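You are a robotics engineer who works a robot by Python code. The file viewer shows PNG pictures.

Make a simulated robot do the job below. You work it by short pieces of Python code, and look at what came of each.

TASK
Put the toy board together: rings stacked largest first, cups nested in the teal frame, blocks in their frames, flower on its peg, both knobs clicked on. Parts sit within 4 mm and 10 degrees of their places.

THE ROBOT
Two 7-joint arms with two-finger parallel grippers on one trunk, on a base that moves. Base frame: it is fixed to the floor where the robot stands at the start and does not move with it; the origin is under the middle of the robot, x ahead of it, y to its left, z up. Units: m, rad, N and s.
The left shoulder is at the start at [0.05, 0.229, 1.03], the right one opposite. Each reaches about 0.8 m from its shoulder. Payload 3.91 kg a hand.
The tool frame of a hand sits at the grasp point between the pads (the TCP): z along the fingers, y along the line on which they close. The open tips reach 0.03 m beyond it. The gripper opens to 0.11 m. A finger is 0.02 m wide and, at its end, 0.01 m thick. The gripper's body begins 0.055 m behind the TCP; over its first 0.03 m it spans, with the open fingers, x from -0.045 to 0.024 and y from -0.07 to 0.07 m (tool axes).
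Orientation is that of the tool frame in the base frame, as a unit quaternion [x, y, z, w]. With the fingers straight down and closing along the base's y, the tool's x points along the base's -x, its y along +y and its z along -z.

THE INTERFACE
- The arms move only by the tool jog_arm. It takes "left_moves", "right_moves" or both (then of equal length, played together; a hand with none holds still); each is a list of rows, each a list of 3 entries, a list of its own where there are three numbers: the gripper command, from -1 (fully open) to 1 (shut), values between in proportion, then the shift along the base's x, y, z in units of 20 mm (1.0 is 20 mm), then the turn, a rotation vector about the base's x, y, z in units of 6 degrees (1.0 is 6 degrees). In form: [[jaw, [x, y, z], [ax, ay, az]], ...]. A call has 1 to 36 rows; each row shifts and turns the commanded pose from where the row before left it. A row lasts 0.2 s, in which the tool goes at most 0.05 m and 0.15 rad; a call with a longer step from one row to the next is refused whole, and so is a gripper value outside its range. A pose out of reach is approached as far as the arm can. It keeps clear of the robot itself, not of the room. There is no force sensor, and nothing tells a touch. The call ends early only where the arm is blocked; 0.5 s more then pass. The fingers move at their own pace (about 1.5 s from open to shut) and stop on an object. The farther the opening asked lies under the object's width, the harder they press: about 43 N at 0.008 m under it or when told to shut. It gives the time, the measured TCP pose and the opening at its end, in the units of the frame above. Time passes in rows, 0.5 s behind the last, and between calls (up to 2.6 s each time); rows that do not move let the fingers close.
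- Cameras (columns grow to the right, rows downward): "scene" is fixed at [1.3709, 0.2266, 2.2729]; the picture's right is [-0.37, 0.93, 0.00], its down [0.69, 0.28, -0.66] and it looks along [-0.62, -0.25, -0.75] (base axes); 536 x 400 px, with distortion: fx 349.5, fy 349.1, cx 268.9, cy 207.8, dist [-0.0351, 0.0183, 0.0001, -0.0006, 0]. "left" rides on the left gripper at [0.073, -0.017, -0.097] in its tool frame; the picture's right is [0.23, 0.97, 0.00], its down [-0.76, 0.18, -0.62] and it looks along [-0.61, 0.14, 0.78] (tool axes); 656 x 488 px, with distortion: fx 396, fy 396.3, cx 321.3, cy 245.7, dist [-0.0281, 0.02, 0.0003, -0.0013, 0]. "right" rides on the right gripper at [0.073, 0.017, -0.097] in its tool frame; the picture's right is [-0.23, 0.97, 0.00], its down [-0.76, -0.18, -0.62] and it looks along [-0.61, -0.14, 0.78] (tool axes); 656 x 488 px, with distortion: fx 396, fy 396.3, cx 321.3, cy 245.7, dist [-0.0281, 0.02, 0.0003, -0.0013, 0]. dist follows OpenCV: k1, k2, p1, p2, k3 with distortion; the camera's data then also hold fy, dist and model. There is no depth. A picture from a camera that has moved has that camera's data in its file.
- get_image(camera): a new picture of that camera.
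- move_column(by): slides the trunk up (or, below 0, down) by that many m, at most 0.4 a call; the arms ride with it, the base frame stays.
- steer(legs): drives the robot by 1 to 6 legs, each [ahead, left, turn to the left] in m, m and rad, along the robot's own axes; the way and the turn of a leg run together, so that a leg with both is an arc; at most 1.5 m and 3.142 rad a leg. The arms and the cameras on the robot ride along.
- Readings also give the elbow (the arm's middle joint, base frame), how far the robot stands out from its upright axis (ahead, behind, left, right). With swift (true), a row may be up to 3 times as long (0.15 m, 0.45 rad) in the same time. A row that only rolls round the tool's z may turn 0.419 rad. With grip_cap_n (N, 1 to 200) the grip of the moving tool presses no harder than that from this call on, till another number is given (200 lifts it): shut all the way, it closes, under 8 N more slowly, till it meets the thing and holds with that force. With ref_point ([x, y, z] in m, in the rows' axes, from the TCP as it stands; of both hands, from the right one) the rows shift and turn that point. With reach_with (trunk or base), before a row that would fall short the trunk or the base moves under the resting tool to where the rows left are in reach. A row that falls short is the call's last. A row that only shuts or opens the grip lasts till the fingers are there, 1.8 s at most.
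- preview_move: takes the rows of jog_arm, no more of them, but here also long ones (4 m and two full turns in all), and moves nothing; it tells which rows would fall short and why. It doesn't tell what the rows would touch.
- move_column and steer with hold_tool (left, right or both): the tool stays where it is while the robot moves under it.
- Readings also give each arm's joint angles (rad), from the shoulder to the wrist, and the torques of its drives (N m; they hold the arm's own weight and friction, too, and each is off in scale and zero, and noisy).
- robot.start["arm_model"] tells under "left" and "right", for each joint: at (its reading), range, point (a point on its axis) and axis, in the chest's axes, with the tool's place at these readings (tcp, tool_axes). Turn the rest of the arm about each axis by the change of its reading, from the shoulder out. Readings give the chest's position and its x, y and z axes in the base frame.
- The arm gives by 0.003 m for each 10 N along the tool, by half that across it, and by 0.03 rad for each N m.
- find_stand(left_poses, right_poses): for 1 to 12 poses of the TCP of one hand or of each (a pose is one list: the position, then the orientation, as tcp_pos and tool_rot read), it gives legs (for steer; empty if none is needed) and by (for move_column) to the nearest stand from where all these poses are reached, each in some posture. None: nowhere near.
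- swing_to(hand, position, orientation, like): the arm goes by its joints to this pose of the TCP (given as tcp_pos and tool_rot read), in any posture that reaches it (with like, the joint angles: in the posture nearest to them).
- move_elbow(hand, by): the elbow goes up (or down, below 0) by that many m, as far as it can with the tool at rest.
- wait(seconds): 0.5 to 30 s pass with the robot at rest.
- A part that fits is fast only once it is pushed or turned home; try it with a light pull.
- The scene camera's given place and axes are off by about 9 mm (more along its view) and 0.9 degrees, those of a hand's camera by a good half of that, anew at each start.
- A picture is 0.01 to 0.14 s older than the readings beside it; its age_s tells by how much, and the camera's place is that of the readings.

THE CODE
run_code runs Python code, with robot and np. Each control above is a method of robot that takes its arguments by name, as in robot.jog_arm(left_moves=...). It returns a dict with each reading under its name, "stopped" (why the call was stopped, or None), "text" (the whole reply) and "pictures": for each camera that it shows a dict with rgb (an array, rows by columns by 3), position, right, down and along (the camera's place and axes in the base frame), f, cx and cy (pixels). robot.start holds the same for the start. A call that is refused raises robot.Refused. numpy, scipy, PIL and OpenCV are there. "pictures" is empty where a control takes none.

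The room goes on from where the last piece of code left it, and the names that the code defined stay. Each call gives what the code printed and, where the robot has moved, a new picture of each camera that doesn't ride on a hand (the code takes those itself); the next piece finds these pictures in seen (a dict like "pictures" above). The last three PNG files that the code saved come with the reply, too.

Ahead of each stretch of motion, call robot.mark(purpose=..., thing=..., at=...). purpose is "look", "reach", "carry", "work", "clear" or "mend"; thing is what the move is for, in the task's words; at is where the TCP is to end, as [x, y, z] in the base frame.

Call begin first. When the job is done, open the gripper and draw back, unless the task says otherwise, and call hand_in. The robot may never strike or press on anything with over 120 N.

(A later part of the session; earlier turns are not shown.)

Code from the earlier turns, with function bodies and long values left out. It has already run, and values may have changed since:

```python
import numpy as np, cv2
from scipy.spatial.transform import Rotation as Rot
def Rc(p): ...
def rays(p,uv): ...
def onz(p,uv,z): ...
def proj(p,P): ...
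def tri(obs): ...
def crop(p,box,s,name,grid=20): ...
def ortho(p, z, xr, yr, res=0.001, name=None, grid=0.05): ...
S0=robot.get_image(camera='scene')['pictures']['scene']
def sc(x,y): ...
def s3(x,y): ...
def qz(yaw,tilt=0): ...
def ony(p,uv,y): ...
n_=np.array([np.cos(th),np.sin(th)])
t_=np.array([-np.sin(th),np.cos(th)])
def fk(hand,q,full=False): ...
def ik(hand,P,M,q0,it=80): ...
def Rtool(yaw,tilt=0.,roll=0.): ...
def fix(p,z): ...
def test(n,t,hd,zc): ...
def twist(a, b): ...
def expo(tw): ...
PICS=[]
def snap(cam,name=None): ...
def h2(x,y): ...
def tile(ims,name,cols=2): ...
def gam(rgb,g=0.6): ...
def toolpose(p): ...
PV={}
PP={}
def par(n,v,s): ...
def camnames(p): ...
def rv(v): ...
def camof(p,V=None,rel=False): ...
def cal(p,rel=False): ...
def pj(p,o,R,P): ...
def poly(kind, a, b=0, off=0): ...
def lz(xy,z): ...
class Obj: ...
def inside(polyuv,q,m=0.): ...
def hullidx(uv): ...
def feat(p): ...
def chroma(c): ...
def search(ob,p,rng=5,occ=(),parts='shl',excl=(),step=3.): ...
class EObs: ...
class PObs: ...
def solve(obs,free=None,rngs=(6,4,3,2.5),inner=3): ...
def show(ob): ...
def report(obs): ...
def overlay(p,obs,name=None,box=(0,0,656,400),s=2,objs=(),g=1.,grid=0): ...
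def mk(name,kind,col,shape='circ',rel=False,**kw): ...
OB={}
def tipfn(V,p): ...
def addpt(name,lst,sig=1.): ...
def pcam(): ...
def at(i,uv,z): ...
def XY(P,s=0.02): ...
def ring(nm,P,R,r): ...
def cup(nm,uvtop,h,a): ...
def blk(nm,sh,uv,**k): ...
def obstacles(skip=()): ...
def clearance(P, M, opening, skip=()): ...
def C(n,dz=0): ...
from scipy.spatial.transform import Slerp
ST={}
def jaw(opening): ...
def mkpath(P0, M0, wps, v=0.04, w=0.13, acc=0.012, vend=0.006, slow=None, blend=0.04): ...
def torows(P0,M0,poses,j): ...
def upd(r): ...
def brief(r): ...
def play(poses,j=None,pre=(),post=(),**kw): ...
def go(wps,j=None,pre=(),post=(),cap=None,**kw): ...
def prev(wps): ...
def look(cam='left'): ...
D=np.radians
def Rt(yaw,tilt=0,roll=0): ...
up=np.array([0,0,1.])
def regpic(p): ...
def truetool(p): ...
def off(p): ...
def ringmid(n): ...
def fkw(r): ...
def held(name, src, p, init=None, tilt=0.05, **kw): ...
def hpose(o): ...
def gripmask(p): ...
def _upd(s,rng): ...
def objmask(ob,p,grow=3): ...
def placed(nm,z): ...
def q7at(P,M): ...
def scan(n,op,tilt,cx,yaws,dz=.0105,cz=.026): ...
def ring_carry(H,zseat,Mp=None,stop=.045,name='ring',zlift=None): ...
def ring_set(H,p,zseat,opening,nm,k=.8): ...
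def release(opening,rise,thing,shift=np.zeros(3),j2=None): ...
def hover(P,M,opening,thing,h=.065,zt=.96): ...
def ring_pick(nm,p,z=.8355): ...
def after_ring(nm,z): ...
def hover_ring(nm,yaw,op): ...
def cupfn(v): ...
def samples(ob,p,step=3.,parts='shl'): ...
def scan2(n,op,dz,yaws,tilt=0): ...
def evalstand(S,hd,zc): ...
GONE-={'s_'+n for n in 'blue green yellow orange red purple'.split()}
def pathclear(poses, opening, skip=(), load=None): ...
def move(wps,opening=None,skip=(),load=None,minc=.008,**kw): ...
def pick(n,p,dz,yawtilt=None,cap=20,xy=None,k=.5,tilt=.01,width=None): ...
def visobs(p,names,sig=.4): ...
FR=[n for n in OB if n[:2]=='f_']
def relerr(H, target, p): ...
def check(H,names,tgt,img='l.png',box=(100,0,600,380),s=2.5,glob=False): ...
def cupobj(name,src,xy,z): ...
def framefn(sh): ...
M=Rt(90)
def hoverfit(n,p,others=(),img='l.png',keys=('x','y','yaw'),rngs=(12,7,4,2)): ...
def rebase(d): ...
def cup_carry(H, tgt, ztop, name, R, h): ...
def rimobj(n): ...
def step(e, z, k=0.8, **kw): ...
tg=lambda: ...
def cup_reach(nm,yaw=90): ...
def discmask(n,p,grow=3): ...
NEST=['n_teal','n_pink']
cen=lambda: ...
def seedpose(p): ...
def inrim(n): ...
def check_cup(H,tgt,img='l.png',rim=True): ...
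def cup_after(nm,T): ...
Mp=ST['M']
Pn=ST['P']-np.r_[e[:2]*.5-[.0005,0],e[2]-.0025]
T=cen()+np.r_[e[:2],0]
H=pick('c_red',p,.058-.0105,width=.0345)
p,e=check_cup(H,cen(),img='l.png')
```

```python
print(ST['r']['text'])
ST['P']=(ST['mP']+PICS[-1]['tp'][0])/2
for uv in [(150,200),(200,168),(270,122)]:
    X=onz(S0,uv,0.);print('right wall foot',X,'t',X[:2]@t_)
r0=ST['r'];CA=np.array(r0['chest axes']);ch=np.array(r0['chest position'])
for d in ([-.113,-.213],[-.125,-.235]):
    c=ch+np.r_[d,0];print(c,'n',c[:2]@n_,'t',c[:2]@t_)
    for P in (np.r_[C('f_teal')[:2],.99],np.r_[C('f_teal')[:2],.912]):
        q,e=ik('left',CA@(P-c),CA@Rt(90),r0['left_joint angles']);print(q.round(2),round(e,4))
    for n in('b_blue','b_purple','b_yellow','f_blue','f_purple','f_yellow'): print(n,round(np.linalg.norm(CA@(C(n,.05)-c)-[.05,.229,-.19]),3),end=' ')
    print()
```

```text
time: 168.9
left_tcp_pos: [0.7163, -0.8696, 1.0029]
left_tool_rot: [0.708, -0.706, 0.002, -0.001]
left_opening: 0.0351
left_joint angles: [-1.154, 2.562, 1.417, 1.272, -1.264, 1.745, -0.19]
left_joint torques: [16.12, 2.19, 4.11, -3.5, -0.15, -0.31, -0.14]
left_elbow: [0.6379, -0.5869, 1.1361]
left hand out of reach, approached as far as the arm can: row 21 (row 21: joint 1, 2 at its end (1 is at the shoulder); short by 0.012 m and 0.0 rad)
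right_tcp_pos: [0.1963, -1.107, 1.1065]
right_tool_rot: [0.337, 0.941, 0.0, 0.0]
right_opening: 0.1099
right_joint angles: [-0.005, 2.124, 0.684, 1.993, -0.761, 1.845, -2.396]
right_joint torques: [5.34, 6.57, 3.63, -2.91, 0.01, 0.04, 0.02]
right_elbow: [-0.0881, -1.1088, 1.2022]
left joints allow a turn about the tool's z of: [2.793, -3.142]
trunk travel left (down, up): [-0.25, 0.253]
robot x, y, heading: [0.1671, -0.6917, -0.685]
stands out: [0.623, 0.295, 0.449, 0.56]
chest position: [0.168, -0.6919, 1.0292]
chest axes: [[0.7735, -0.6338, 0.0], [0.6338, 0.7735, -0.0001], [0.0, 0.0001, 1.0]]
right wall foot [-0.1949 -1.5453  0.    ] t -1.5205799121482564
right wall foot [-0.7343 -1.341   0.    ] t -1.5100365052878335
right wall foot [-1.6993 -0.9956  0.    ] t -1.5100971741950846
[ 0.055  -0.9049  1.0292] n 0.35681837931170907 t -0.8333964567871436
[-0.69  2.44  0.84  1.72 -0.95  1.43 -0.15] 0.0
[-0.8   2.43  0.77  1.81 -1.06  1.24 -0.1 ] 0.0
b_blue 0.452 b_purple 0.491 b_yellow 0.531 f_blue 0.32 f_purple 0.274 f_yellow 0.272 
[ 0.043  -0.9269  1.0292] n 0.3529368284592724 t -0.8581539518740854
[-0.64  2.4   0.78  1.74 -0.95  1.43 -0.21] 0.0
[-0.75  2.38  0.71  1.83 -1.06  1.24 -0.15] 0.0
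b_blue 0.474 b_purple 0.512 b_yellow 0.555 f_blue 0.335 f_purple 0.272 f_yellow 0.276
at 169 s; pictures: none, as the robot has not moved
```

```python
robot.mark(purpose='mend',thing='red cup',at=(cen()+up*.075).tolist())
def basepose():
    r=ST['r'];return np.array([*r['chest position'][:2],np.arctan2(r['chest axes'][0][1],r['chest axes'][0][0])])
def stepto(xy,stand,hd=None,**kw):
    cur=basepose();leg=[float(x) for x in twist(cur,np.r_[xy,cur[2] if hd is None else hd])]
    r=robot.steer(legs=[leg],**kw);upd(r);ST.update(P=ST['mP'],stand=stand);ST['M']=Rt(np.degrees(np.arctan2(-ST['mM'][1,0],-ST['mM'][0,0])));brief(r);print(basepose())
    p=look();ST['P']=(ST['mP']+p['tp'][0])/2;p['cmd']=(ST['P'],ST['M']);return p
p=stepto([.055,-.905],'C')
def preview(poses):
    t=robot.preview_move(left_moves=torows(ST['P'],ST['M'],poses,ST['j']))['text']
    if 'every row is in reach' not in t: print(t)
    return 'every row is in reach' in t
b,Rb=hpose(H);Pc=cen()-M@b
wps=[(np.r_[Pc[:2],.998],M),(Pc+up*.058,M)]
print(preview(mkpath(ST['P'],ST['M'],wps+[(Pc,M),(Pc+up*.05,M)],blend=.02)))
p['xm']=objmask(H,p);overlay(p,[],'l.png',objs=[OB[n] for n in FR+['peg','n_blue_rim']]+[H])
```

```text
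t 171.4 stopped None tcp [ 0.6045 -1.0819  1.0026] err mm [0. 0. 0.] deg [-0.24 -0.4   0.  ] open 0.0351 q [-1.152, 2.564, 1.414, 1.272, -1.262, 1.742, -0.192] tq [15.5, 1.26, 4.24, -3.37, -0.28, -0.26, -0.05] elbow [0.5309, -0.7934, 1.1363] chest [0.0581, -0.9017, 1.0286]
[ 0.0581 -0.9017 -0.6899]
pic 65 tcp [ 0.6062 -1.0824  1.0028]
True
at 171 s; pictures: scene, l.png
```

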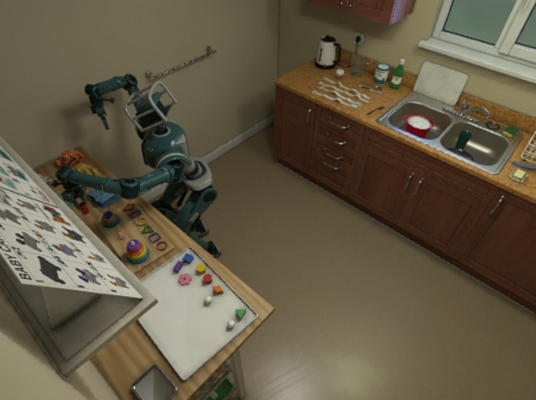

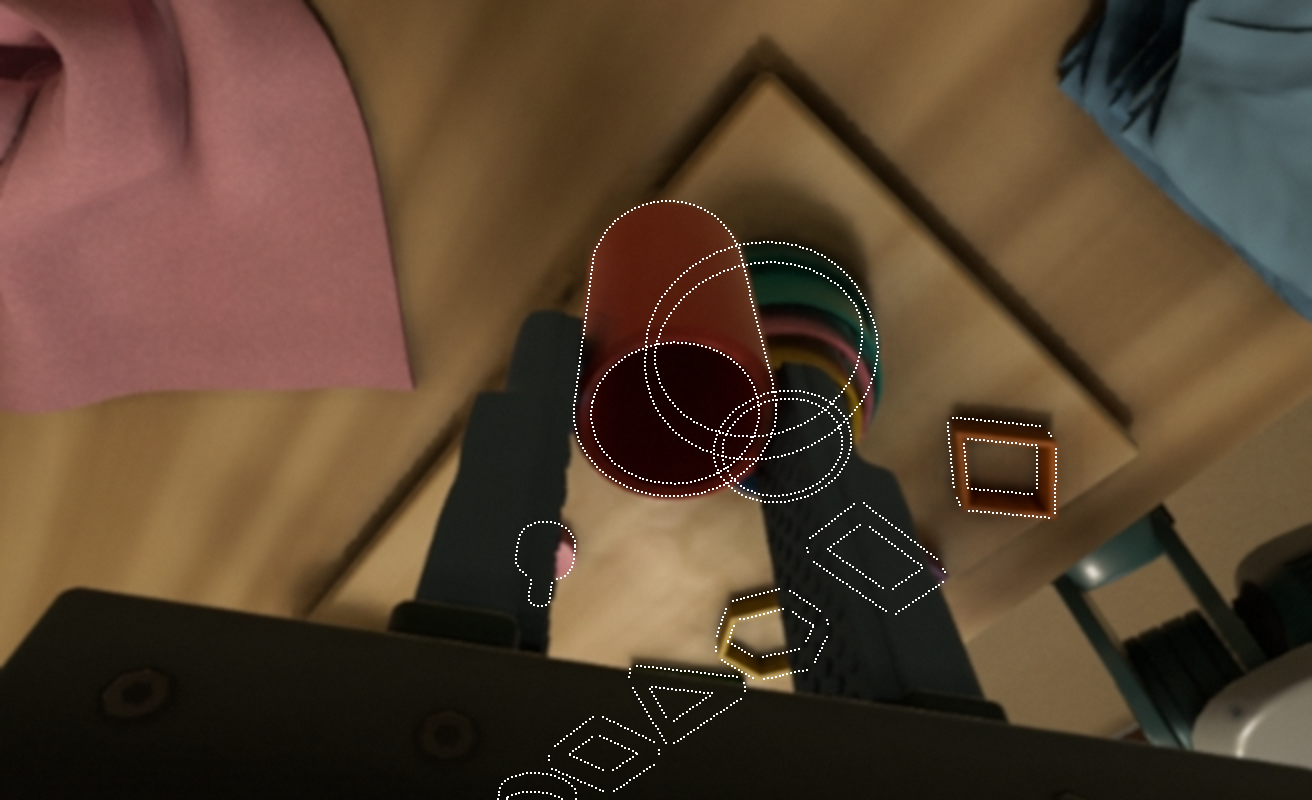

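```python
_play=play
def play(poses,j=None,pre=(),post=(),**kw):
    if poses and np.linalg.norm(poses[-1][0]-ST['P'])>.02: assert preview(poses),'preview'
    r=_play(poses,j,pre,post,**kw)
    if 'out of reach' in r['text']:
        print(r['text']);ST['P'],ST['M']=ST['mP'],ST['mM'];raise RuntimeError('short')
    return r
par('c_red.a',.0174,.0004);par('c_red.h',.058,.002);par('hc_red.z',-.076,.0006)
for k in('rx','ry'): par('hc_red.'+k,0,.004)
ho=[EObs(H,PICS[i],.5) for i in(64,65)]
solve(ho,free=lambda m:m.startswith(H.name) or m in('c_red.a','c_red.h'),rngs=(4,3,2));show(H);report(ho)
b,Rb=hpose(H);Pc=cen()-M@b
robot.mark(purpose='carry',thing='red cup',at=Pc.tolist())
move([(np.r_[Pc[:2],.998],M),(Pc+up*.056,M)],load=(.0175,.018,.076),blend=.02,slow=(.02,.012),minc=.006)
p=look();seedpose(p);p['xm']=objmask(H,p)
new=visobs(p,['f_orange','f_yellow','f_purple','peg'],.6)+visobs(PICS[65],['f_orange','f_yellow'],.6)+[EObs(inrim('n_blue'),p,.4)]
solve(new,free=lambda n:n.startswith('p%d_'%p['id']) or n.startswith('p65_') or n.startswith('sC'),rngs=(4,3,2));report(new);pcam()
e=relerr(H,cen(),p);print(e*1000,off(p)*1000)
overlay(p,new,'l.png',box=(190,0,600,290),s=3.4,objs=[OB['f_teal'],H])
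```

```text
hc_red    x=-0.3(0.3) y=0.2(0.2) z=-76.0(0.6) h=57.4(0.5) a=17.7(0.1) w=2.9(0.1) rx=0.0(0.2) ry=0.0(0.2) yaw=-90.1(0.0)
hc_red@64 n162 0.17 | hc_red@65 n158 0.25
clear (0.0104, 'n_blue', 6, 7)
t 173.2 stopped None tcp [ 0.5514 -1.012   0.9682] err mm [ 1.9  1.  -0.4] deg [-0.24 -0.41 -0.16] open 0.0351 q [-0.904, 2.347, 1.096, 1.758, -1.127, 1.52, -0.044] tq [12.38, 2.93, 4.5, -4.8, -0.29, -0.28, -0.1] elbow [0.5193, -0.714, 1.1621] chest [0.06, -0.8992, 1.0297]
pic 66 tcp [ 0.5509 -1.0119  0.9692]
f_orange@66 n113 0.34 | f_yellow@66 n76 1.30 | peg@66 n15 0.65 | f_orange@65 n91 0.52 | f_yellow@65 n30 0.58 | n_blue_in@66 n39 0.24
L [-5.3808 -2.1797  1.2839 -6.2979  1.5004  0.7829] [0.1952 0.4185 0.4668 1.0819 0.9496 0.9073]
R [-1.9766  1.336  10.7325 -1.378  -7.4888 -1.7628] [0.3245 0.4814 0.5331 1.7334 1.8612 1.2988]
ztip 0.03035832407734535 0.00956529325987557 {'sM_0': np.float64(-0.4), 'sM_1': np.float64(1.6), 'sM_2': np.float64(-0.6), 'sA_0': 0.0, 'sA_1': 0.0, 'sA_2': 0.0, 'sB_0': np.float64(0.4), 'sB_1': np.float64(-1.6), 'sB_2': np.float64(1.4), 'sC_0': np.float64(1.2), 'sC_1': np.float64(-0.4), 'sC_2': np.float64(-0.5)}
[ 3.4533 -0.4501 56.3627] [-3.1461  0.1334 -0.3609]
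at 173 s; pictures: scene, l.png
```

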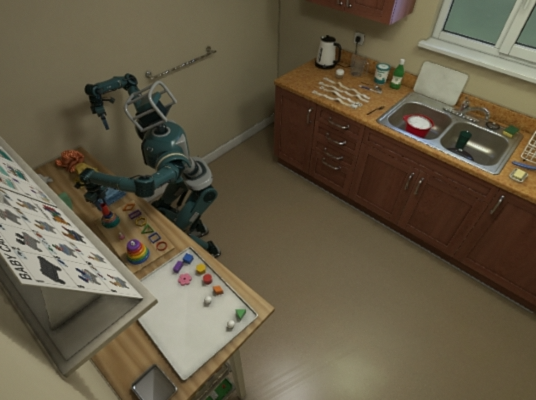

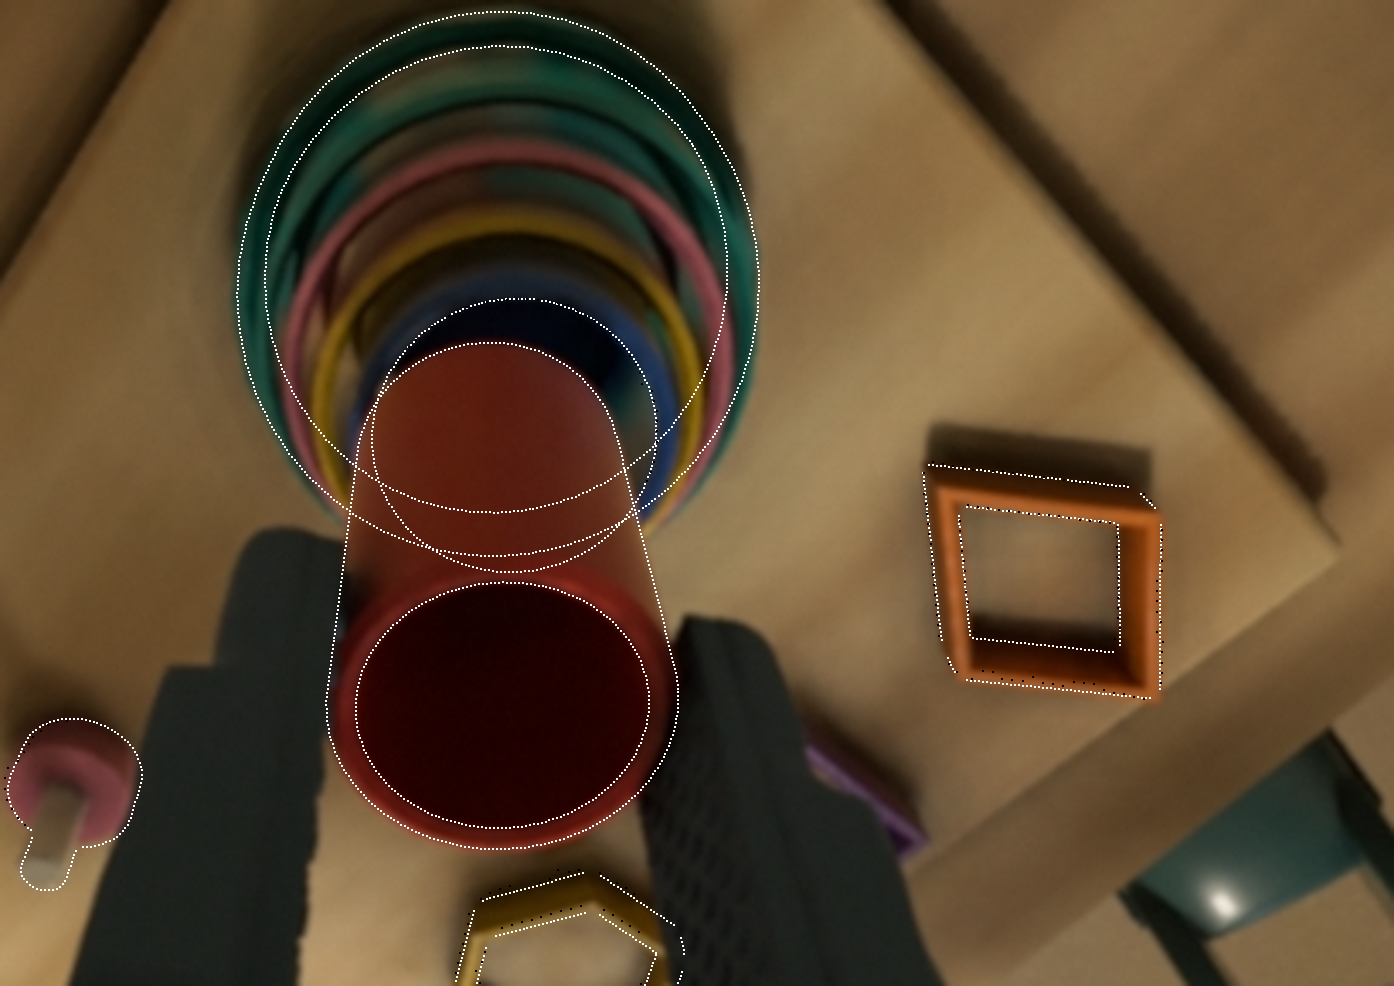

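```python
ST['M']=rv(D([-.22,-.38,-.1]))@ST['M']
T,Mt=truetool(p);e=T+M@b-cen();print(e*1000)
Pn=ST['P']-np.r_[e[:2]-[-.0003,-.0009],e[2]-.0475]
go([(np.r_[Pn[:2],Pn[2]+.005],M),(Pn,M)],v=.007,vend=.004,blend=.002)
p,e=check_cup(H,cen(),img='l.png')
```

```text
[ 3.1461 -0.1334 56.3609]
t 174.0 stopped None tcp [ 0.5472 -1.0135  0.9578] err mm [ 1.1  0.3 -1.9] deg [ 0.16 -0.   -0.16] open 0.0351 q [-0.916, 2.351, 1.086, 1.77, -1.133, 1.503, -0.033] tq [12.86, 3.66, 4.65, -4.28, -0.34, -0.26, -0.07] elbow [0.5214, -0.7148, 1.1595] chest [0.0599, -0.8993, 1.0297]
pic 67 tcp [ 0.5482 -1.013   0.9587]
hc_red@67 n160 0.19 | f_orange@67 n120 0.60 | f_yellow@67 n90 0.81 | n_blue_in@67 n45 0.33
part - place, mm [ 0.1  0.2 46.7] off [-3.5 -0.9  0.6] dpose [0.4 0.6 0.4]
at 174 s; pictures: scene, l.png
```

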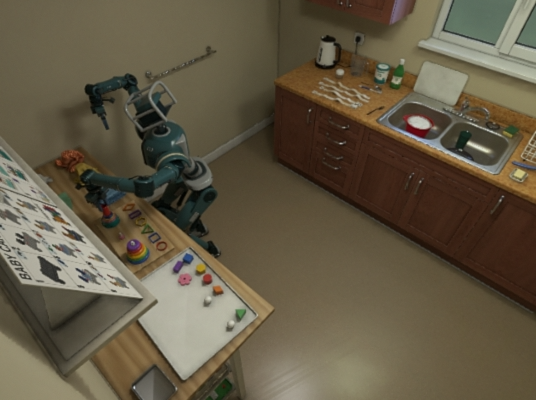

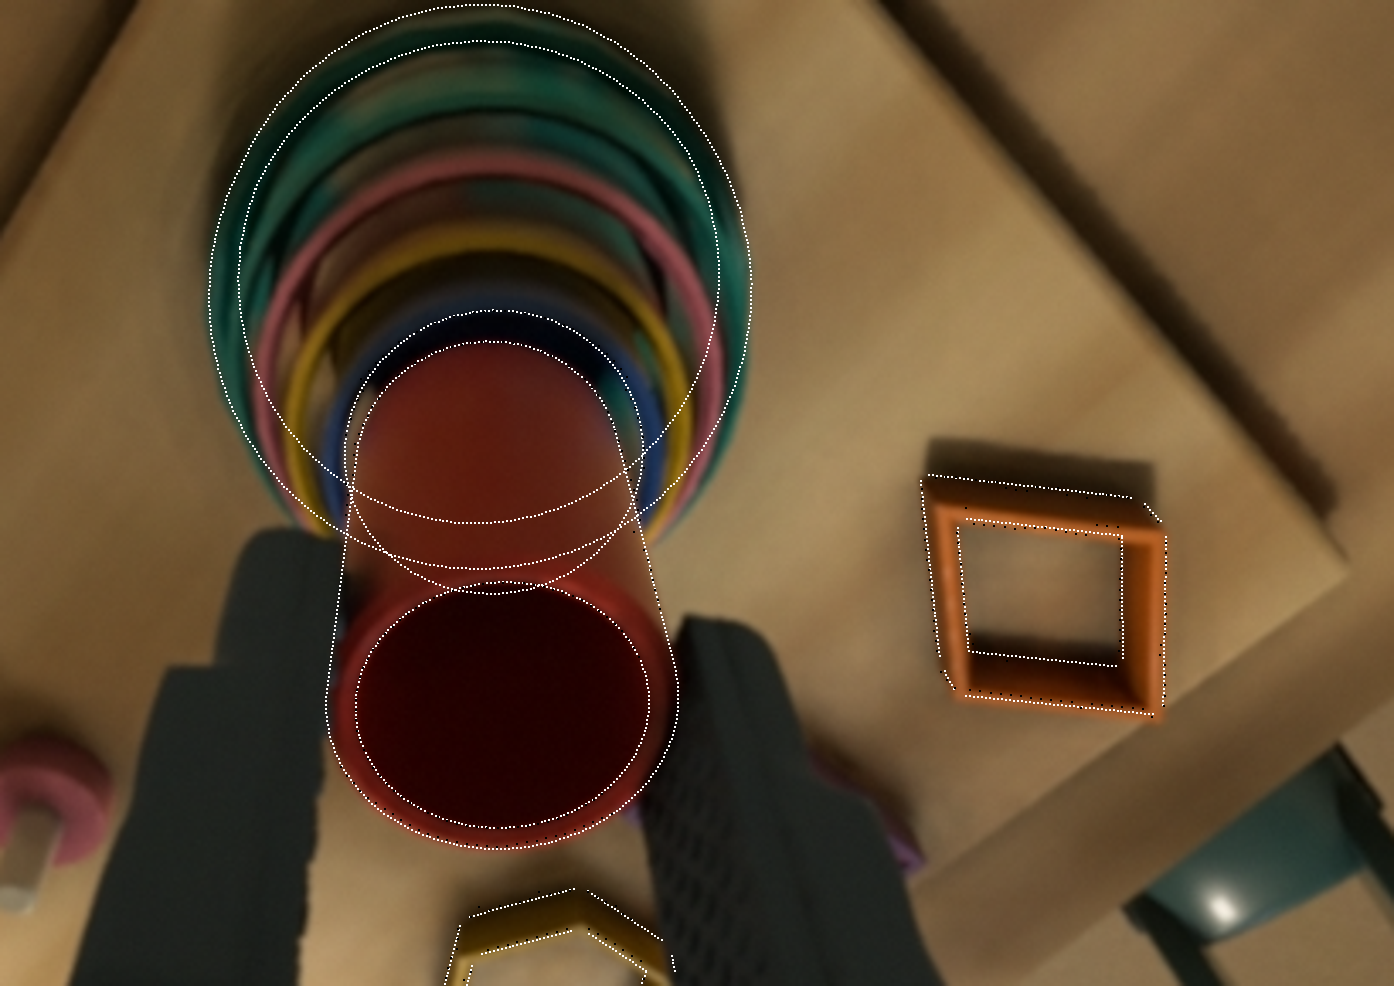

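```python
Pn=ST['P']-np.r_[.0002,.0009,e[2]-.0018]
go([(np.r_[Pn[:2],ST['P'][2]-.002],M),(np.r_[Pn[:2],ST['P'][2]-.006],M),(Pn,M)],v=.01,acc=.004,vend=.003,slow=(.008,.004),blend=.001)
p,e=check_cup(H,cen(),img='s.png',rim=False);assert e[2]<.006
T=cen()+np.r_[e[:2],0]
release(.048,.045,'red cup')
p=cup_after('red',T)
```

```text
t 175.8 stopped None tcp [ 0.5478 -1.012   0.9158] err mm [1.9 2.7 1. ] deg [ 0.08  0.08 -0.16] open 0.0351 q [-0.941, 2.354, 0.995, 1.819, -1.173, 1.386, -0.017] tq [12.29, 3.28, 4.49, -4.54, -0.32, -0.26, -0.06] elbow [0.5233, -0.7159, 1.1548] chest [0.0602, -0.8997, 1.027]
pic 68 tcp [ 0.5474 -1.0121  0.9145]
hc_red@68 n112 0.21 | f_orange@68 n134 0.52 | f_yellow@68 n47 0.34
part - place, mm [-1.2  1.   3.6] off [-2.4 -2.4 -1.4] dpose [-0.   0.4  1.7]
t 177.4 stopped None tcp [ 0.5494 -1.0134  0.961 ] err mm [3.5 1.3 1.2] deg [ 0.08  0.08 -0.16] open 0.0482 q [-0.86, 2.37, 1.021, 1.765, -1.094, 1.475, -0.054] tq [12.04, 3.91, 4.42, -4.84, -0.31, -0.23, -0.17] elbow [0.5169, -0.7122, 1.1706] chest [0.0603, -0.8997, 1.027]
pic 69 tcp [ 0.5493 -1.0118  0.9619]
f_orange@69 n119 0.77 | f_purple@69 n15 0.63 | f_yellow@69 n94 0.97 | n_red_rim@69 n126 1.12
n_red     x=548.8(0.2) y=-1013.3(0.3) z=836.6(0.7) h=57.4(0.5) a=17.7(0.1) w=2.9(0.1)
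from frame centre [-0.5  0.  23.8]
at 177 s; pictures: scene, s.png, r.png
```

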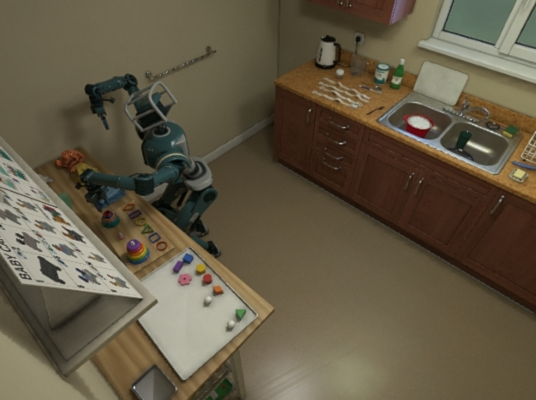

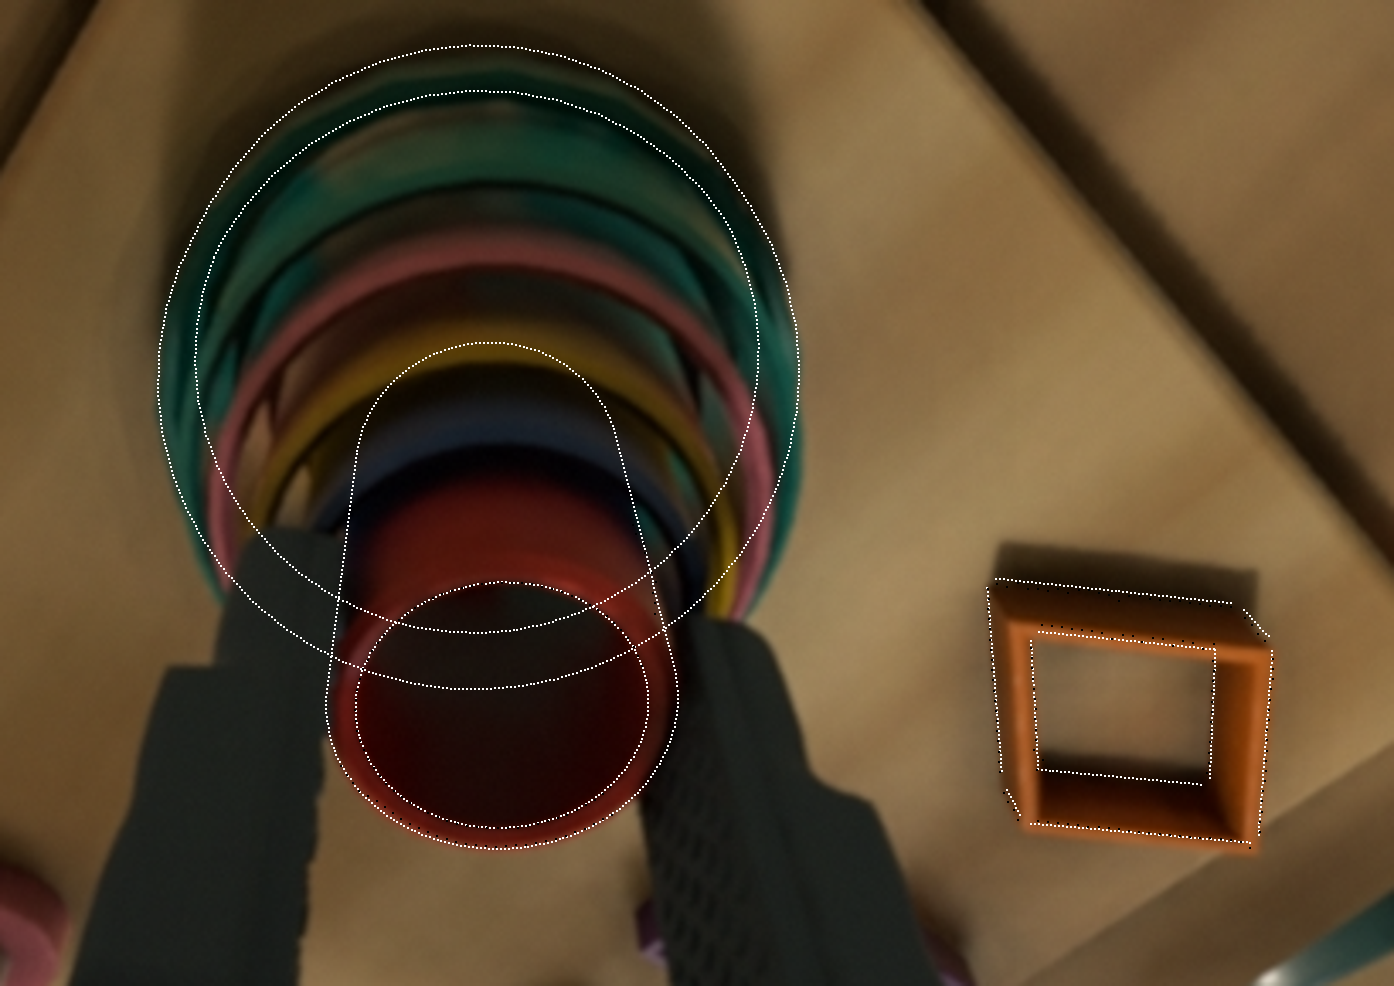

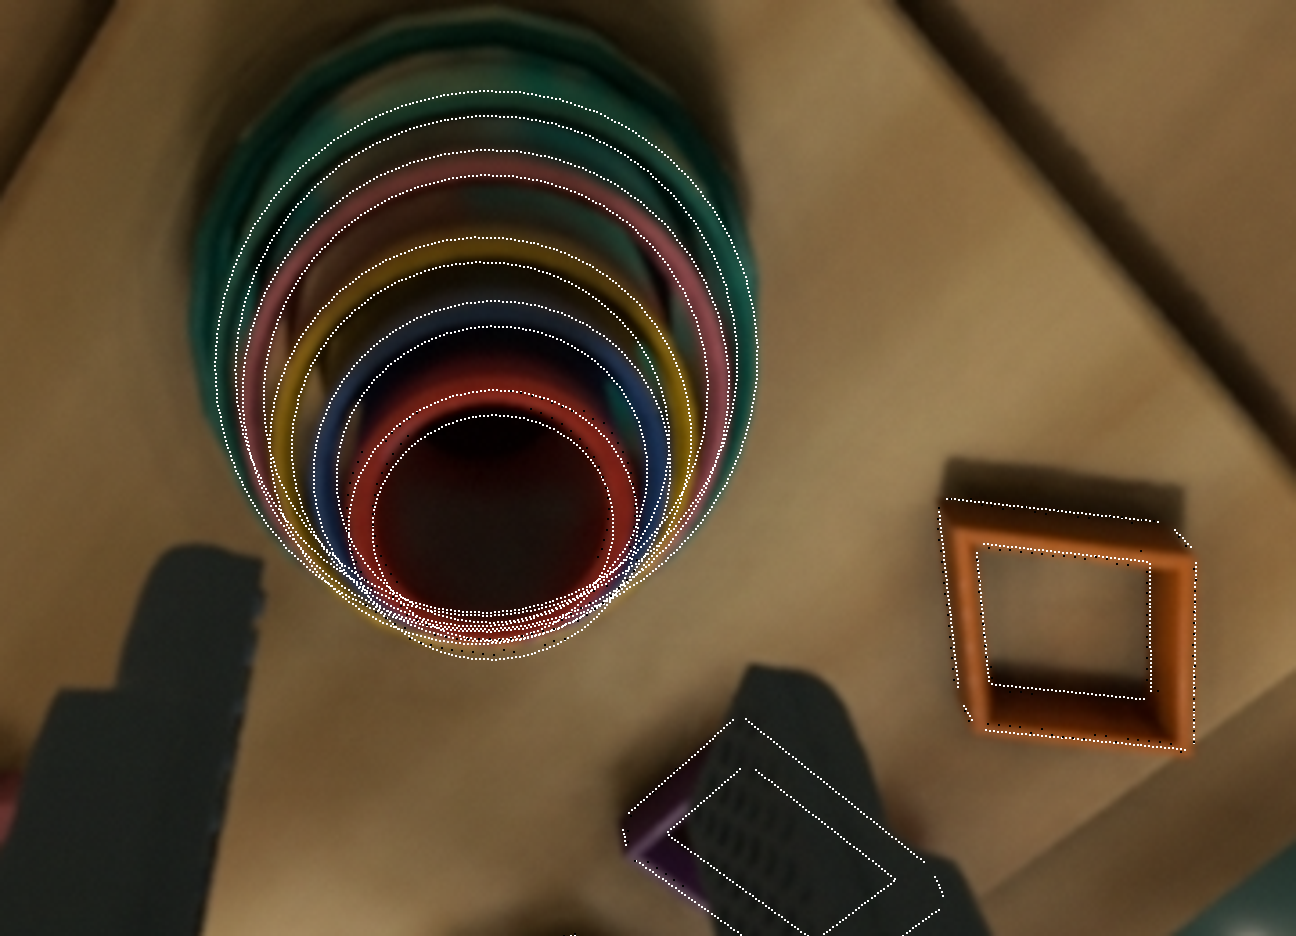

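```python
p=PICS[69];seedpose(p);p['xm']=None
PV['n_red.y']=-1.0155;PP['n_red.y']=(-1.0155,.003)
def nestfit(p,img):
    obs=[]
    for i,n in enumerate(NEST):
        occ=np.zeros((488,656),bool)
        for m in NEST[i+1:]: occ|=discmask(m,p,2)
        q=dict(p);q['xm']=occ|(p['xm'] if p.get('xm') is not None else False);obs.append(EObs(inrim(n),q,.4))
    obs.append(EObs(OB['n_red_rim'],p,.4))
    solve(obs,free=lambda n:n[:2]=='n_' and n[-1] in 'xy',rngs=(2.5,2));report(obs)
    for n in NEST: print(n,((C(n)-C('f_teal'))*1000).round(1))
    overlay(p,[],img,box=(230,0,430,200),s=6,objs=[o.ob for o in obs]+[OB['f_teal']])
nestfit(p,'l.png')
# blocks
for n in 'blue yellow red purple orange green'.split():
    o=OB['b_'+n];o.kind='custom';o.fn=(lambda sh:lambda v:([lz(poly(sh,v['a'],v.get('b',0)),0),lz(poly(sh,v['a'],v.get('b',0)),v['h'])],[[0,1]],[],[1]))(o.shape)
q=cal(PICS[62]);f=lambda x,y:((x+.5)/2.2-.5,(y+.5)/2.2-.5)
V=onz(q,[f(691,602),f(819,529),f(828,644)],.833);print(V,V.mean(0));c=V.mean(0);print([np.degrees(np.arctan2(*(v-c)[1::-1])) for v in V],np.linalg.norm(V-c,axis=1))
par('b_green.x',c[0],.005);par('b_green.y',c[1],.005);par('b_green.yaw',np.arctan2(*(V[0]-c)[1::-1]),.2);par('b_green.a',.0137,.002)
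par('bh',.030,.002);par('b_orange.a',.027,.003);par('b_orange.b',.0175,.003)
BO=[EObs(OB[n],PICS[i],.5) for n,ids in dict(b_blue=[0,23,27,36],b_yellow=[0,27,50],b_red=[0,56],b_purple=[0,30,31,44],b_orange=[0,50,62],b_green=[62]).items() for i in ids]
for o in BO:o.p['xm']=None
solve(BO,free=lambda n:n[:2]=='b_' or n=='bh',rngs=(8,5,3,2));report(BO);[show(OB[n]) for n in OB if n[:2]=='b_']
tile([overlay(PICS[i],BO,box=(256,0,656,360),s=1.6) for i in (23,31,44,50,56,62)],'o.png',3)
```

```text
n_teal_in@69 n72 0.27 | n_pink_in@69 n70 0.50 | n_yellow_in@69 n59 0.37 | n_blue_in@69 n48 0.40 | n_red_in@69 n69 1.13 | n_red_rim@69 n151 0.78
n_teal [-0.4 -0.4  0.8]
n_pink [ 0.3 -1.4  6.3]
n_yellow [ 0.5 -0.3 11.9]
n_blue [-0.  -1.9 17.8]
n_red [ 0.  -1.7 23.8]
[[ 0.7988 -0.1283  0.833 ]
 [ 0.7696 -0.164   0.833 ]
 [ 0.7525 -0.1205  0.833 ]] [ 0.7737 -0.1376  0.833 ]
[np.float64(20.283405485116422), np.float64(-98.6860382008893), np.float64(140.98021851310824)] [0.0268 0.0267 0.0272]
b_blue@0 n104 0.13 | b_blue@23 n118 0.23 | b_blue@27 n118 0.12 | b_blue@36 n115 0.22 | b_yellow@0 n92 0.62 | b_yellow@27 n64 0.49 | b_yellow@50 n204 0.87 | b_red@0 n95 0.36 | b_red@56 n139 0.87 | b_purple@0 n87 0.31 | b_purple@30 n134 0.41 | b_purple@31 n142 0.47 | b_purple@44 n120 0.23 | b_orange@0 n88 0.44 | b_orange@50 n114 0.32 | b_orange@62 n198 0.44 | b_green@62 n132 0.14
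b_blue    x=605.6(0.1) y=-499.3(0.1) z=802.8(0.4) h=30.7(0.1) a=18.7(0.1) yaw=-1.7(0.4)
b_yellow  x=634.9(0.1) y=-410.5(0.1) z=802.8(0.4) h=30.7(0.1) a=20.7(0.1) yaw=26.6(0.9)
b_red     x=673.1(0.2) y=-355.1(0.2) z=802.8(0.4) h=30.7(0.1) a=20.5(0.1)
b_purple  x=665.2(0.1) y=-520.5(0.1) z=802.8(0.4) h=30.7(0.1) a=25.5(0.1) b=11.8(0.1) yaw=0.2(0.3)
b_orange  x=706.4(0.1) y=-282.7(0.1) z=802.8(0.4) h=30.7(0.1) a=26.7(0.2) b=17.3(0.2) yaw=89.6(0.4)
b_green   x=774.0(0.2) y=-138.1(0.2) z=802.8(0.4) h=30.7(0.1) a=13.5(0.1) yaw=21.4(0.6)
at 177 s; pictures: l.png, o.png
```

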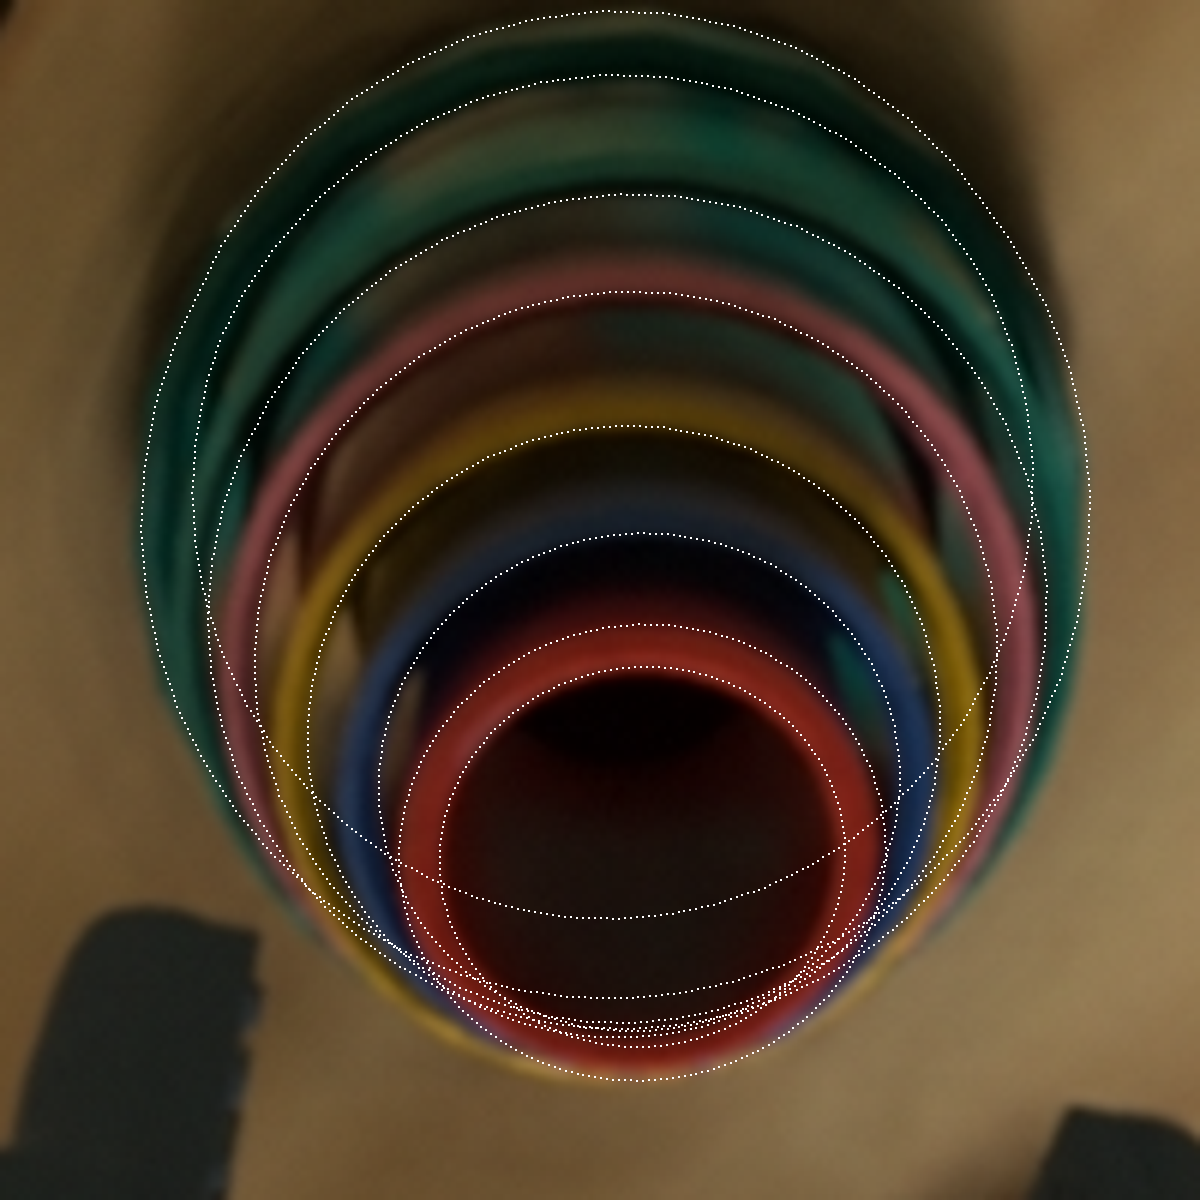

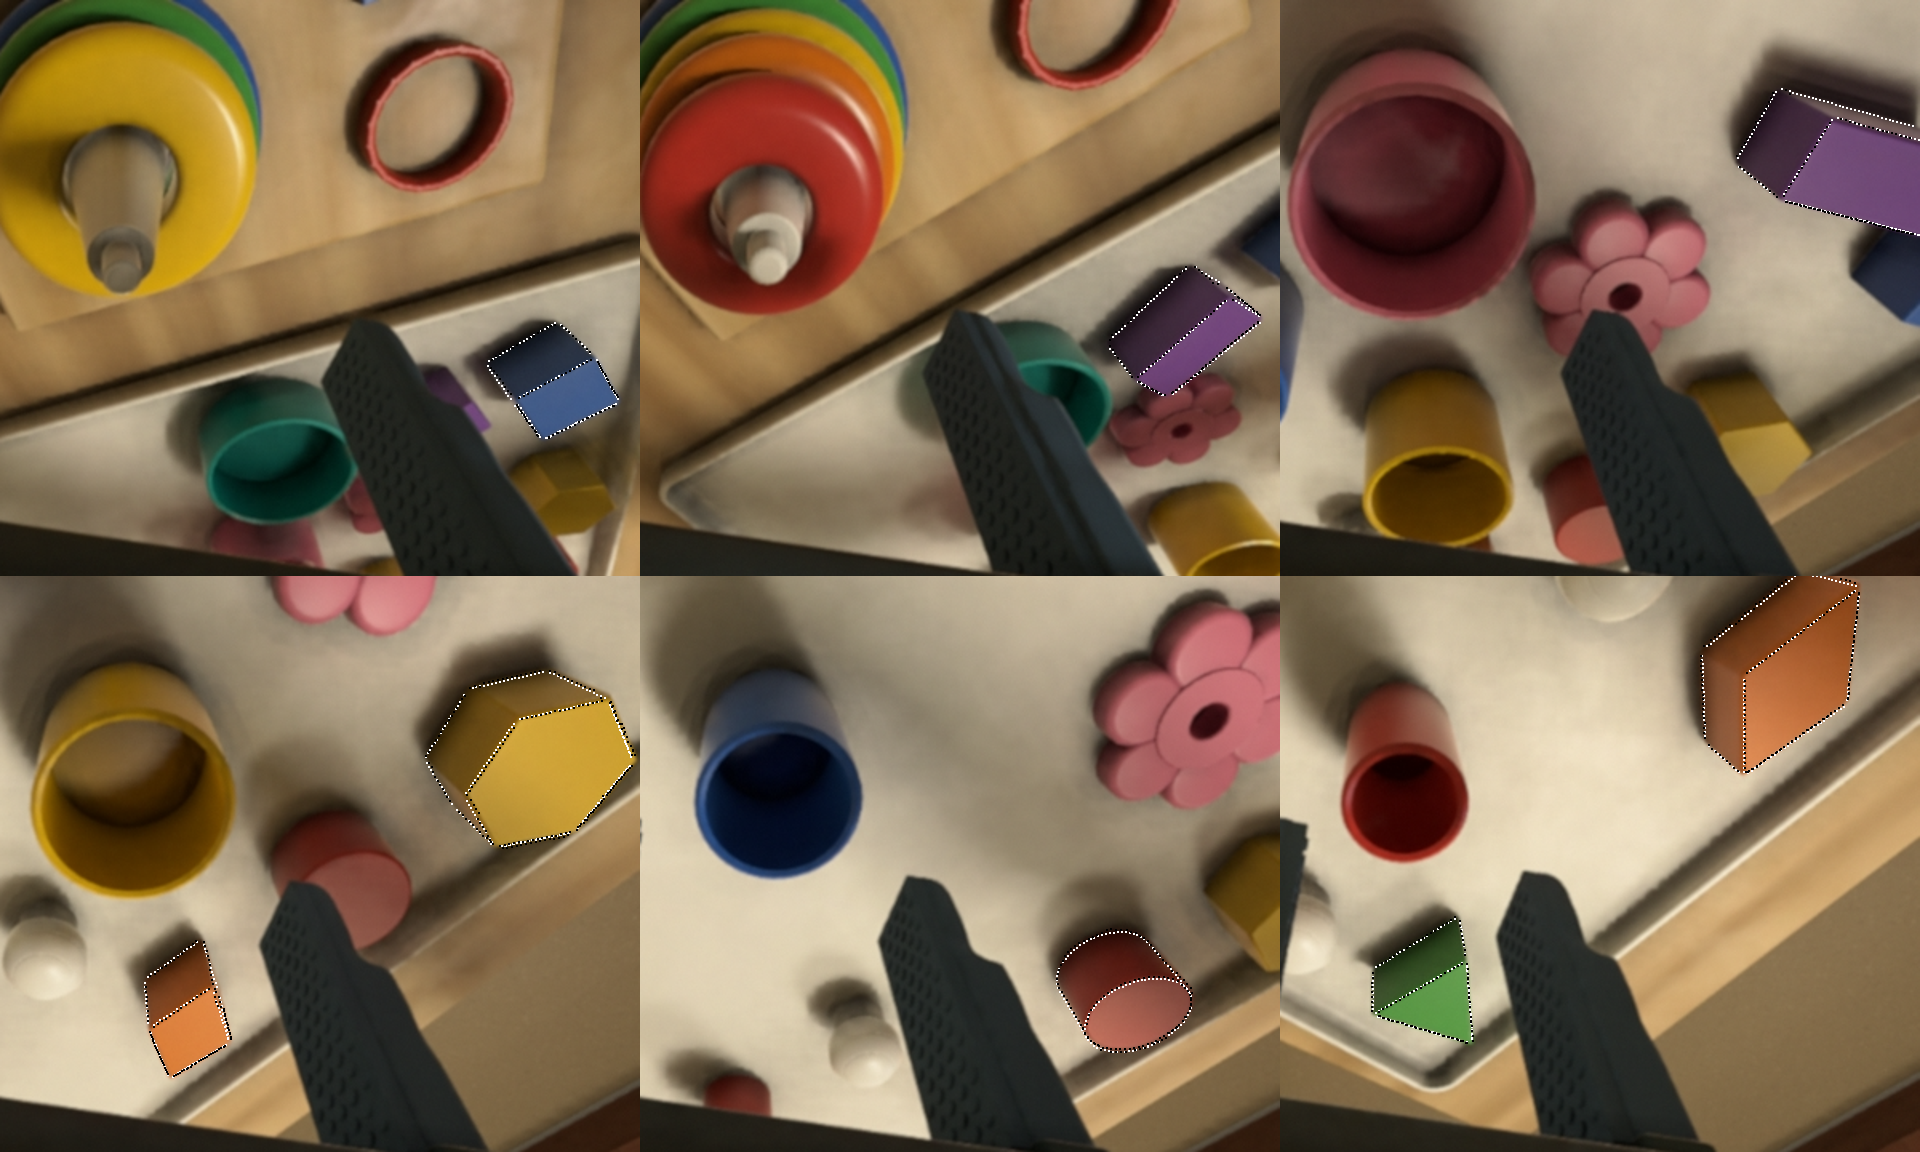

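```python
ZG=.015+.030
def trip(n,y0,y1):
    P=C('b_'+n,ZG);F=C('f_'+n,ZG);M0,M1=Rt(y0),Rt(y1)
    return [(np.r_[P[:2],.96],M0),(P,M0),(P+up*.07,M0),(F+up*.06,M1),(F,M1),(F+up*.07,M1)]
def interp(wps,n=4):
    out=[];P0,M0=ST['P'],ST['M']
    for P,Mx in wps:
        k=max(1,int(np.linalg.norm(P-P0)/.09));sl=Slerp([0,1],Rot.from_matrix(np.array([M0,Mx])))
        out+=[(P0+(P-P0)*t,sl(t).as_matrix()) for t in np.arange(1,k+1)/k];P0,M0=P,Mx
    return out
for y0,y1 in((180.2,153.1),(.2,-26.9)):
    print(y0,preview(interp(trip('purple',y0,y1))))
print(preview(interp(trip('purple',180.2,153.1)+trip('blue',88.3,63.1))))
print(clearance(C('b_purple',ZG),Rt(180.2),.038,['b_purple']),clearance(C('f_purple',ZG),Rt(153.1),.036,['f_purple']))
```

```text
180.2 True
left hand would fall short: row 4, 5 (row 4: joint 1, 6 at its end (1 is at the shoulder); short by 0.056 m and 0.175 rad; another posture of the arm reaches the last pose; with reach_with the robot looks for a place from which the rows are in reach)
0.2 False
True
(np.float64(0.011300000000000001), 'flower0') (np.float64(0.0167), 'f_yellow')
at 177 s; pictures: scene
```

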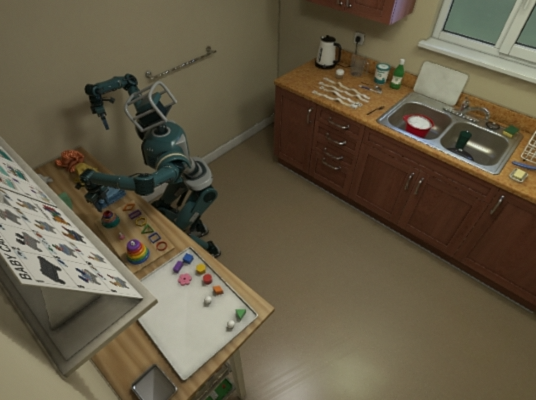

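```python
GONE|={n for n in OB if n.endswith('_rim')}
rebase([.002,.001,0])
def blk_reach(n,yaw,op,via=(),h=.05,others=()):
    Mx=Rt(yaw);P=C('b_'+n,ZG);robot.mark(purpose='reach',thing=n+' block',at=P.tolist())
    move(list(via)+[(P+up*(h+.045),Mx),(P+up*h,Mx)],op,blend=[.07]*len(via)+[.04],minc=.018)
    p=look();seedpose(p);hoverfit('b_'+n,p,others,rngs=(10,6,3,2));return p
p=blk_reach('purple',180.2,.038,via=[(np.array([.59,-.75,.978]),Rt(138))],others=['b_blue'])
```

```text
clear (0.0365, 'b_purple', 16, 17)
t 182.1 stopped None tcp [ 0.6627 -0.5216  0.8988] err mm [-2.5 -1.1  1. ] deg [-0.    0.34  0.14] open 0.038 q [0.703, 2.039, -0.991, 1.442, -1.185, 1.407, 0.175] tq [3.14, 12.49, 4.77, -3.69, -0.28, -0.23, -0.04] elbow [0.3674, -0.4891, 1.1347] chest [0.0593, -0.8995, 1.0309]
pic 70 tcp [ 0.6636 -0.5219  0.8991]
b_purple@70 n188 0.30 | b_blue@70 n67 0.34
b_purple  x=666.2(0.1) y=-522.0(0.1) z=802.8(0.4) h=30.7(0.1) a=25.5(0.1) b=11.8(0.1) yaw=0.3(0.4)
b_blue    x=606.6(0.3) y=-500.8(0.1) z=802.8(0.4) h=30.7(0.1) a=18.7(0.1) yaw=-1.0(0.6)
off [ 0.0008  0.0018 -0.0011]
at 182 s; pictures: scene, l.png
```

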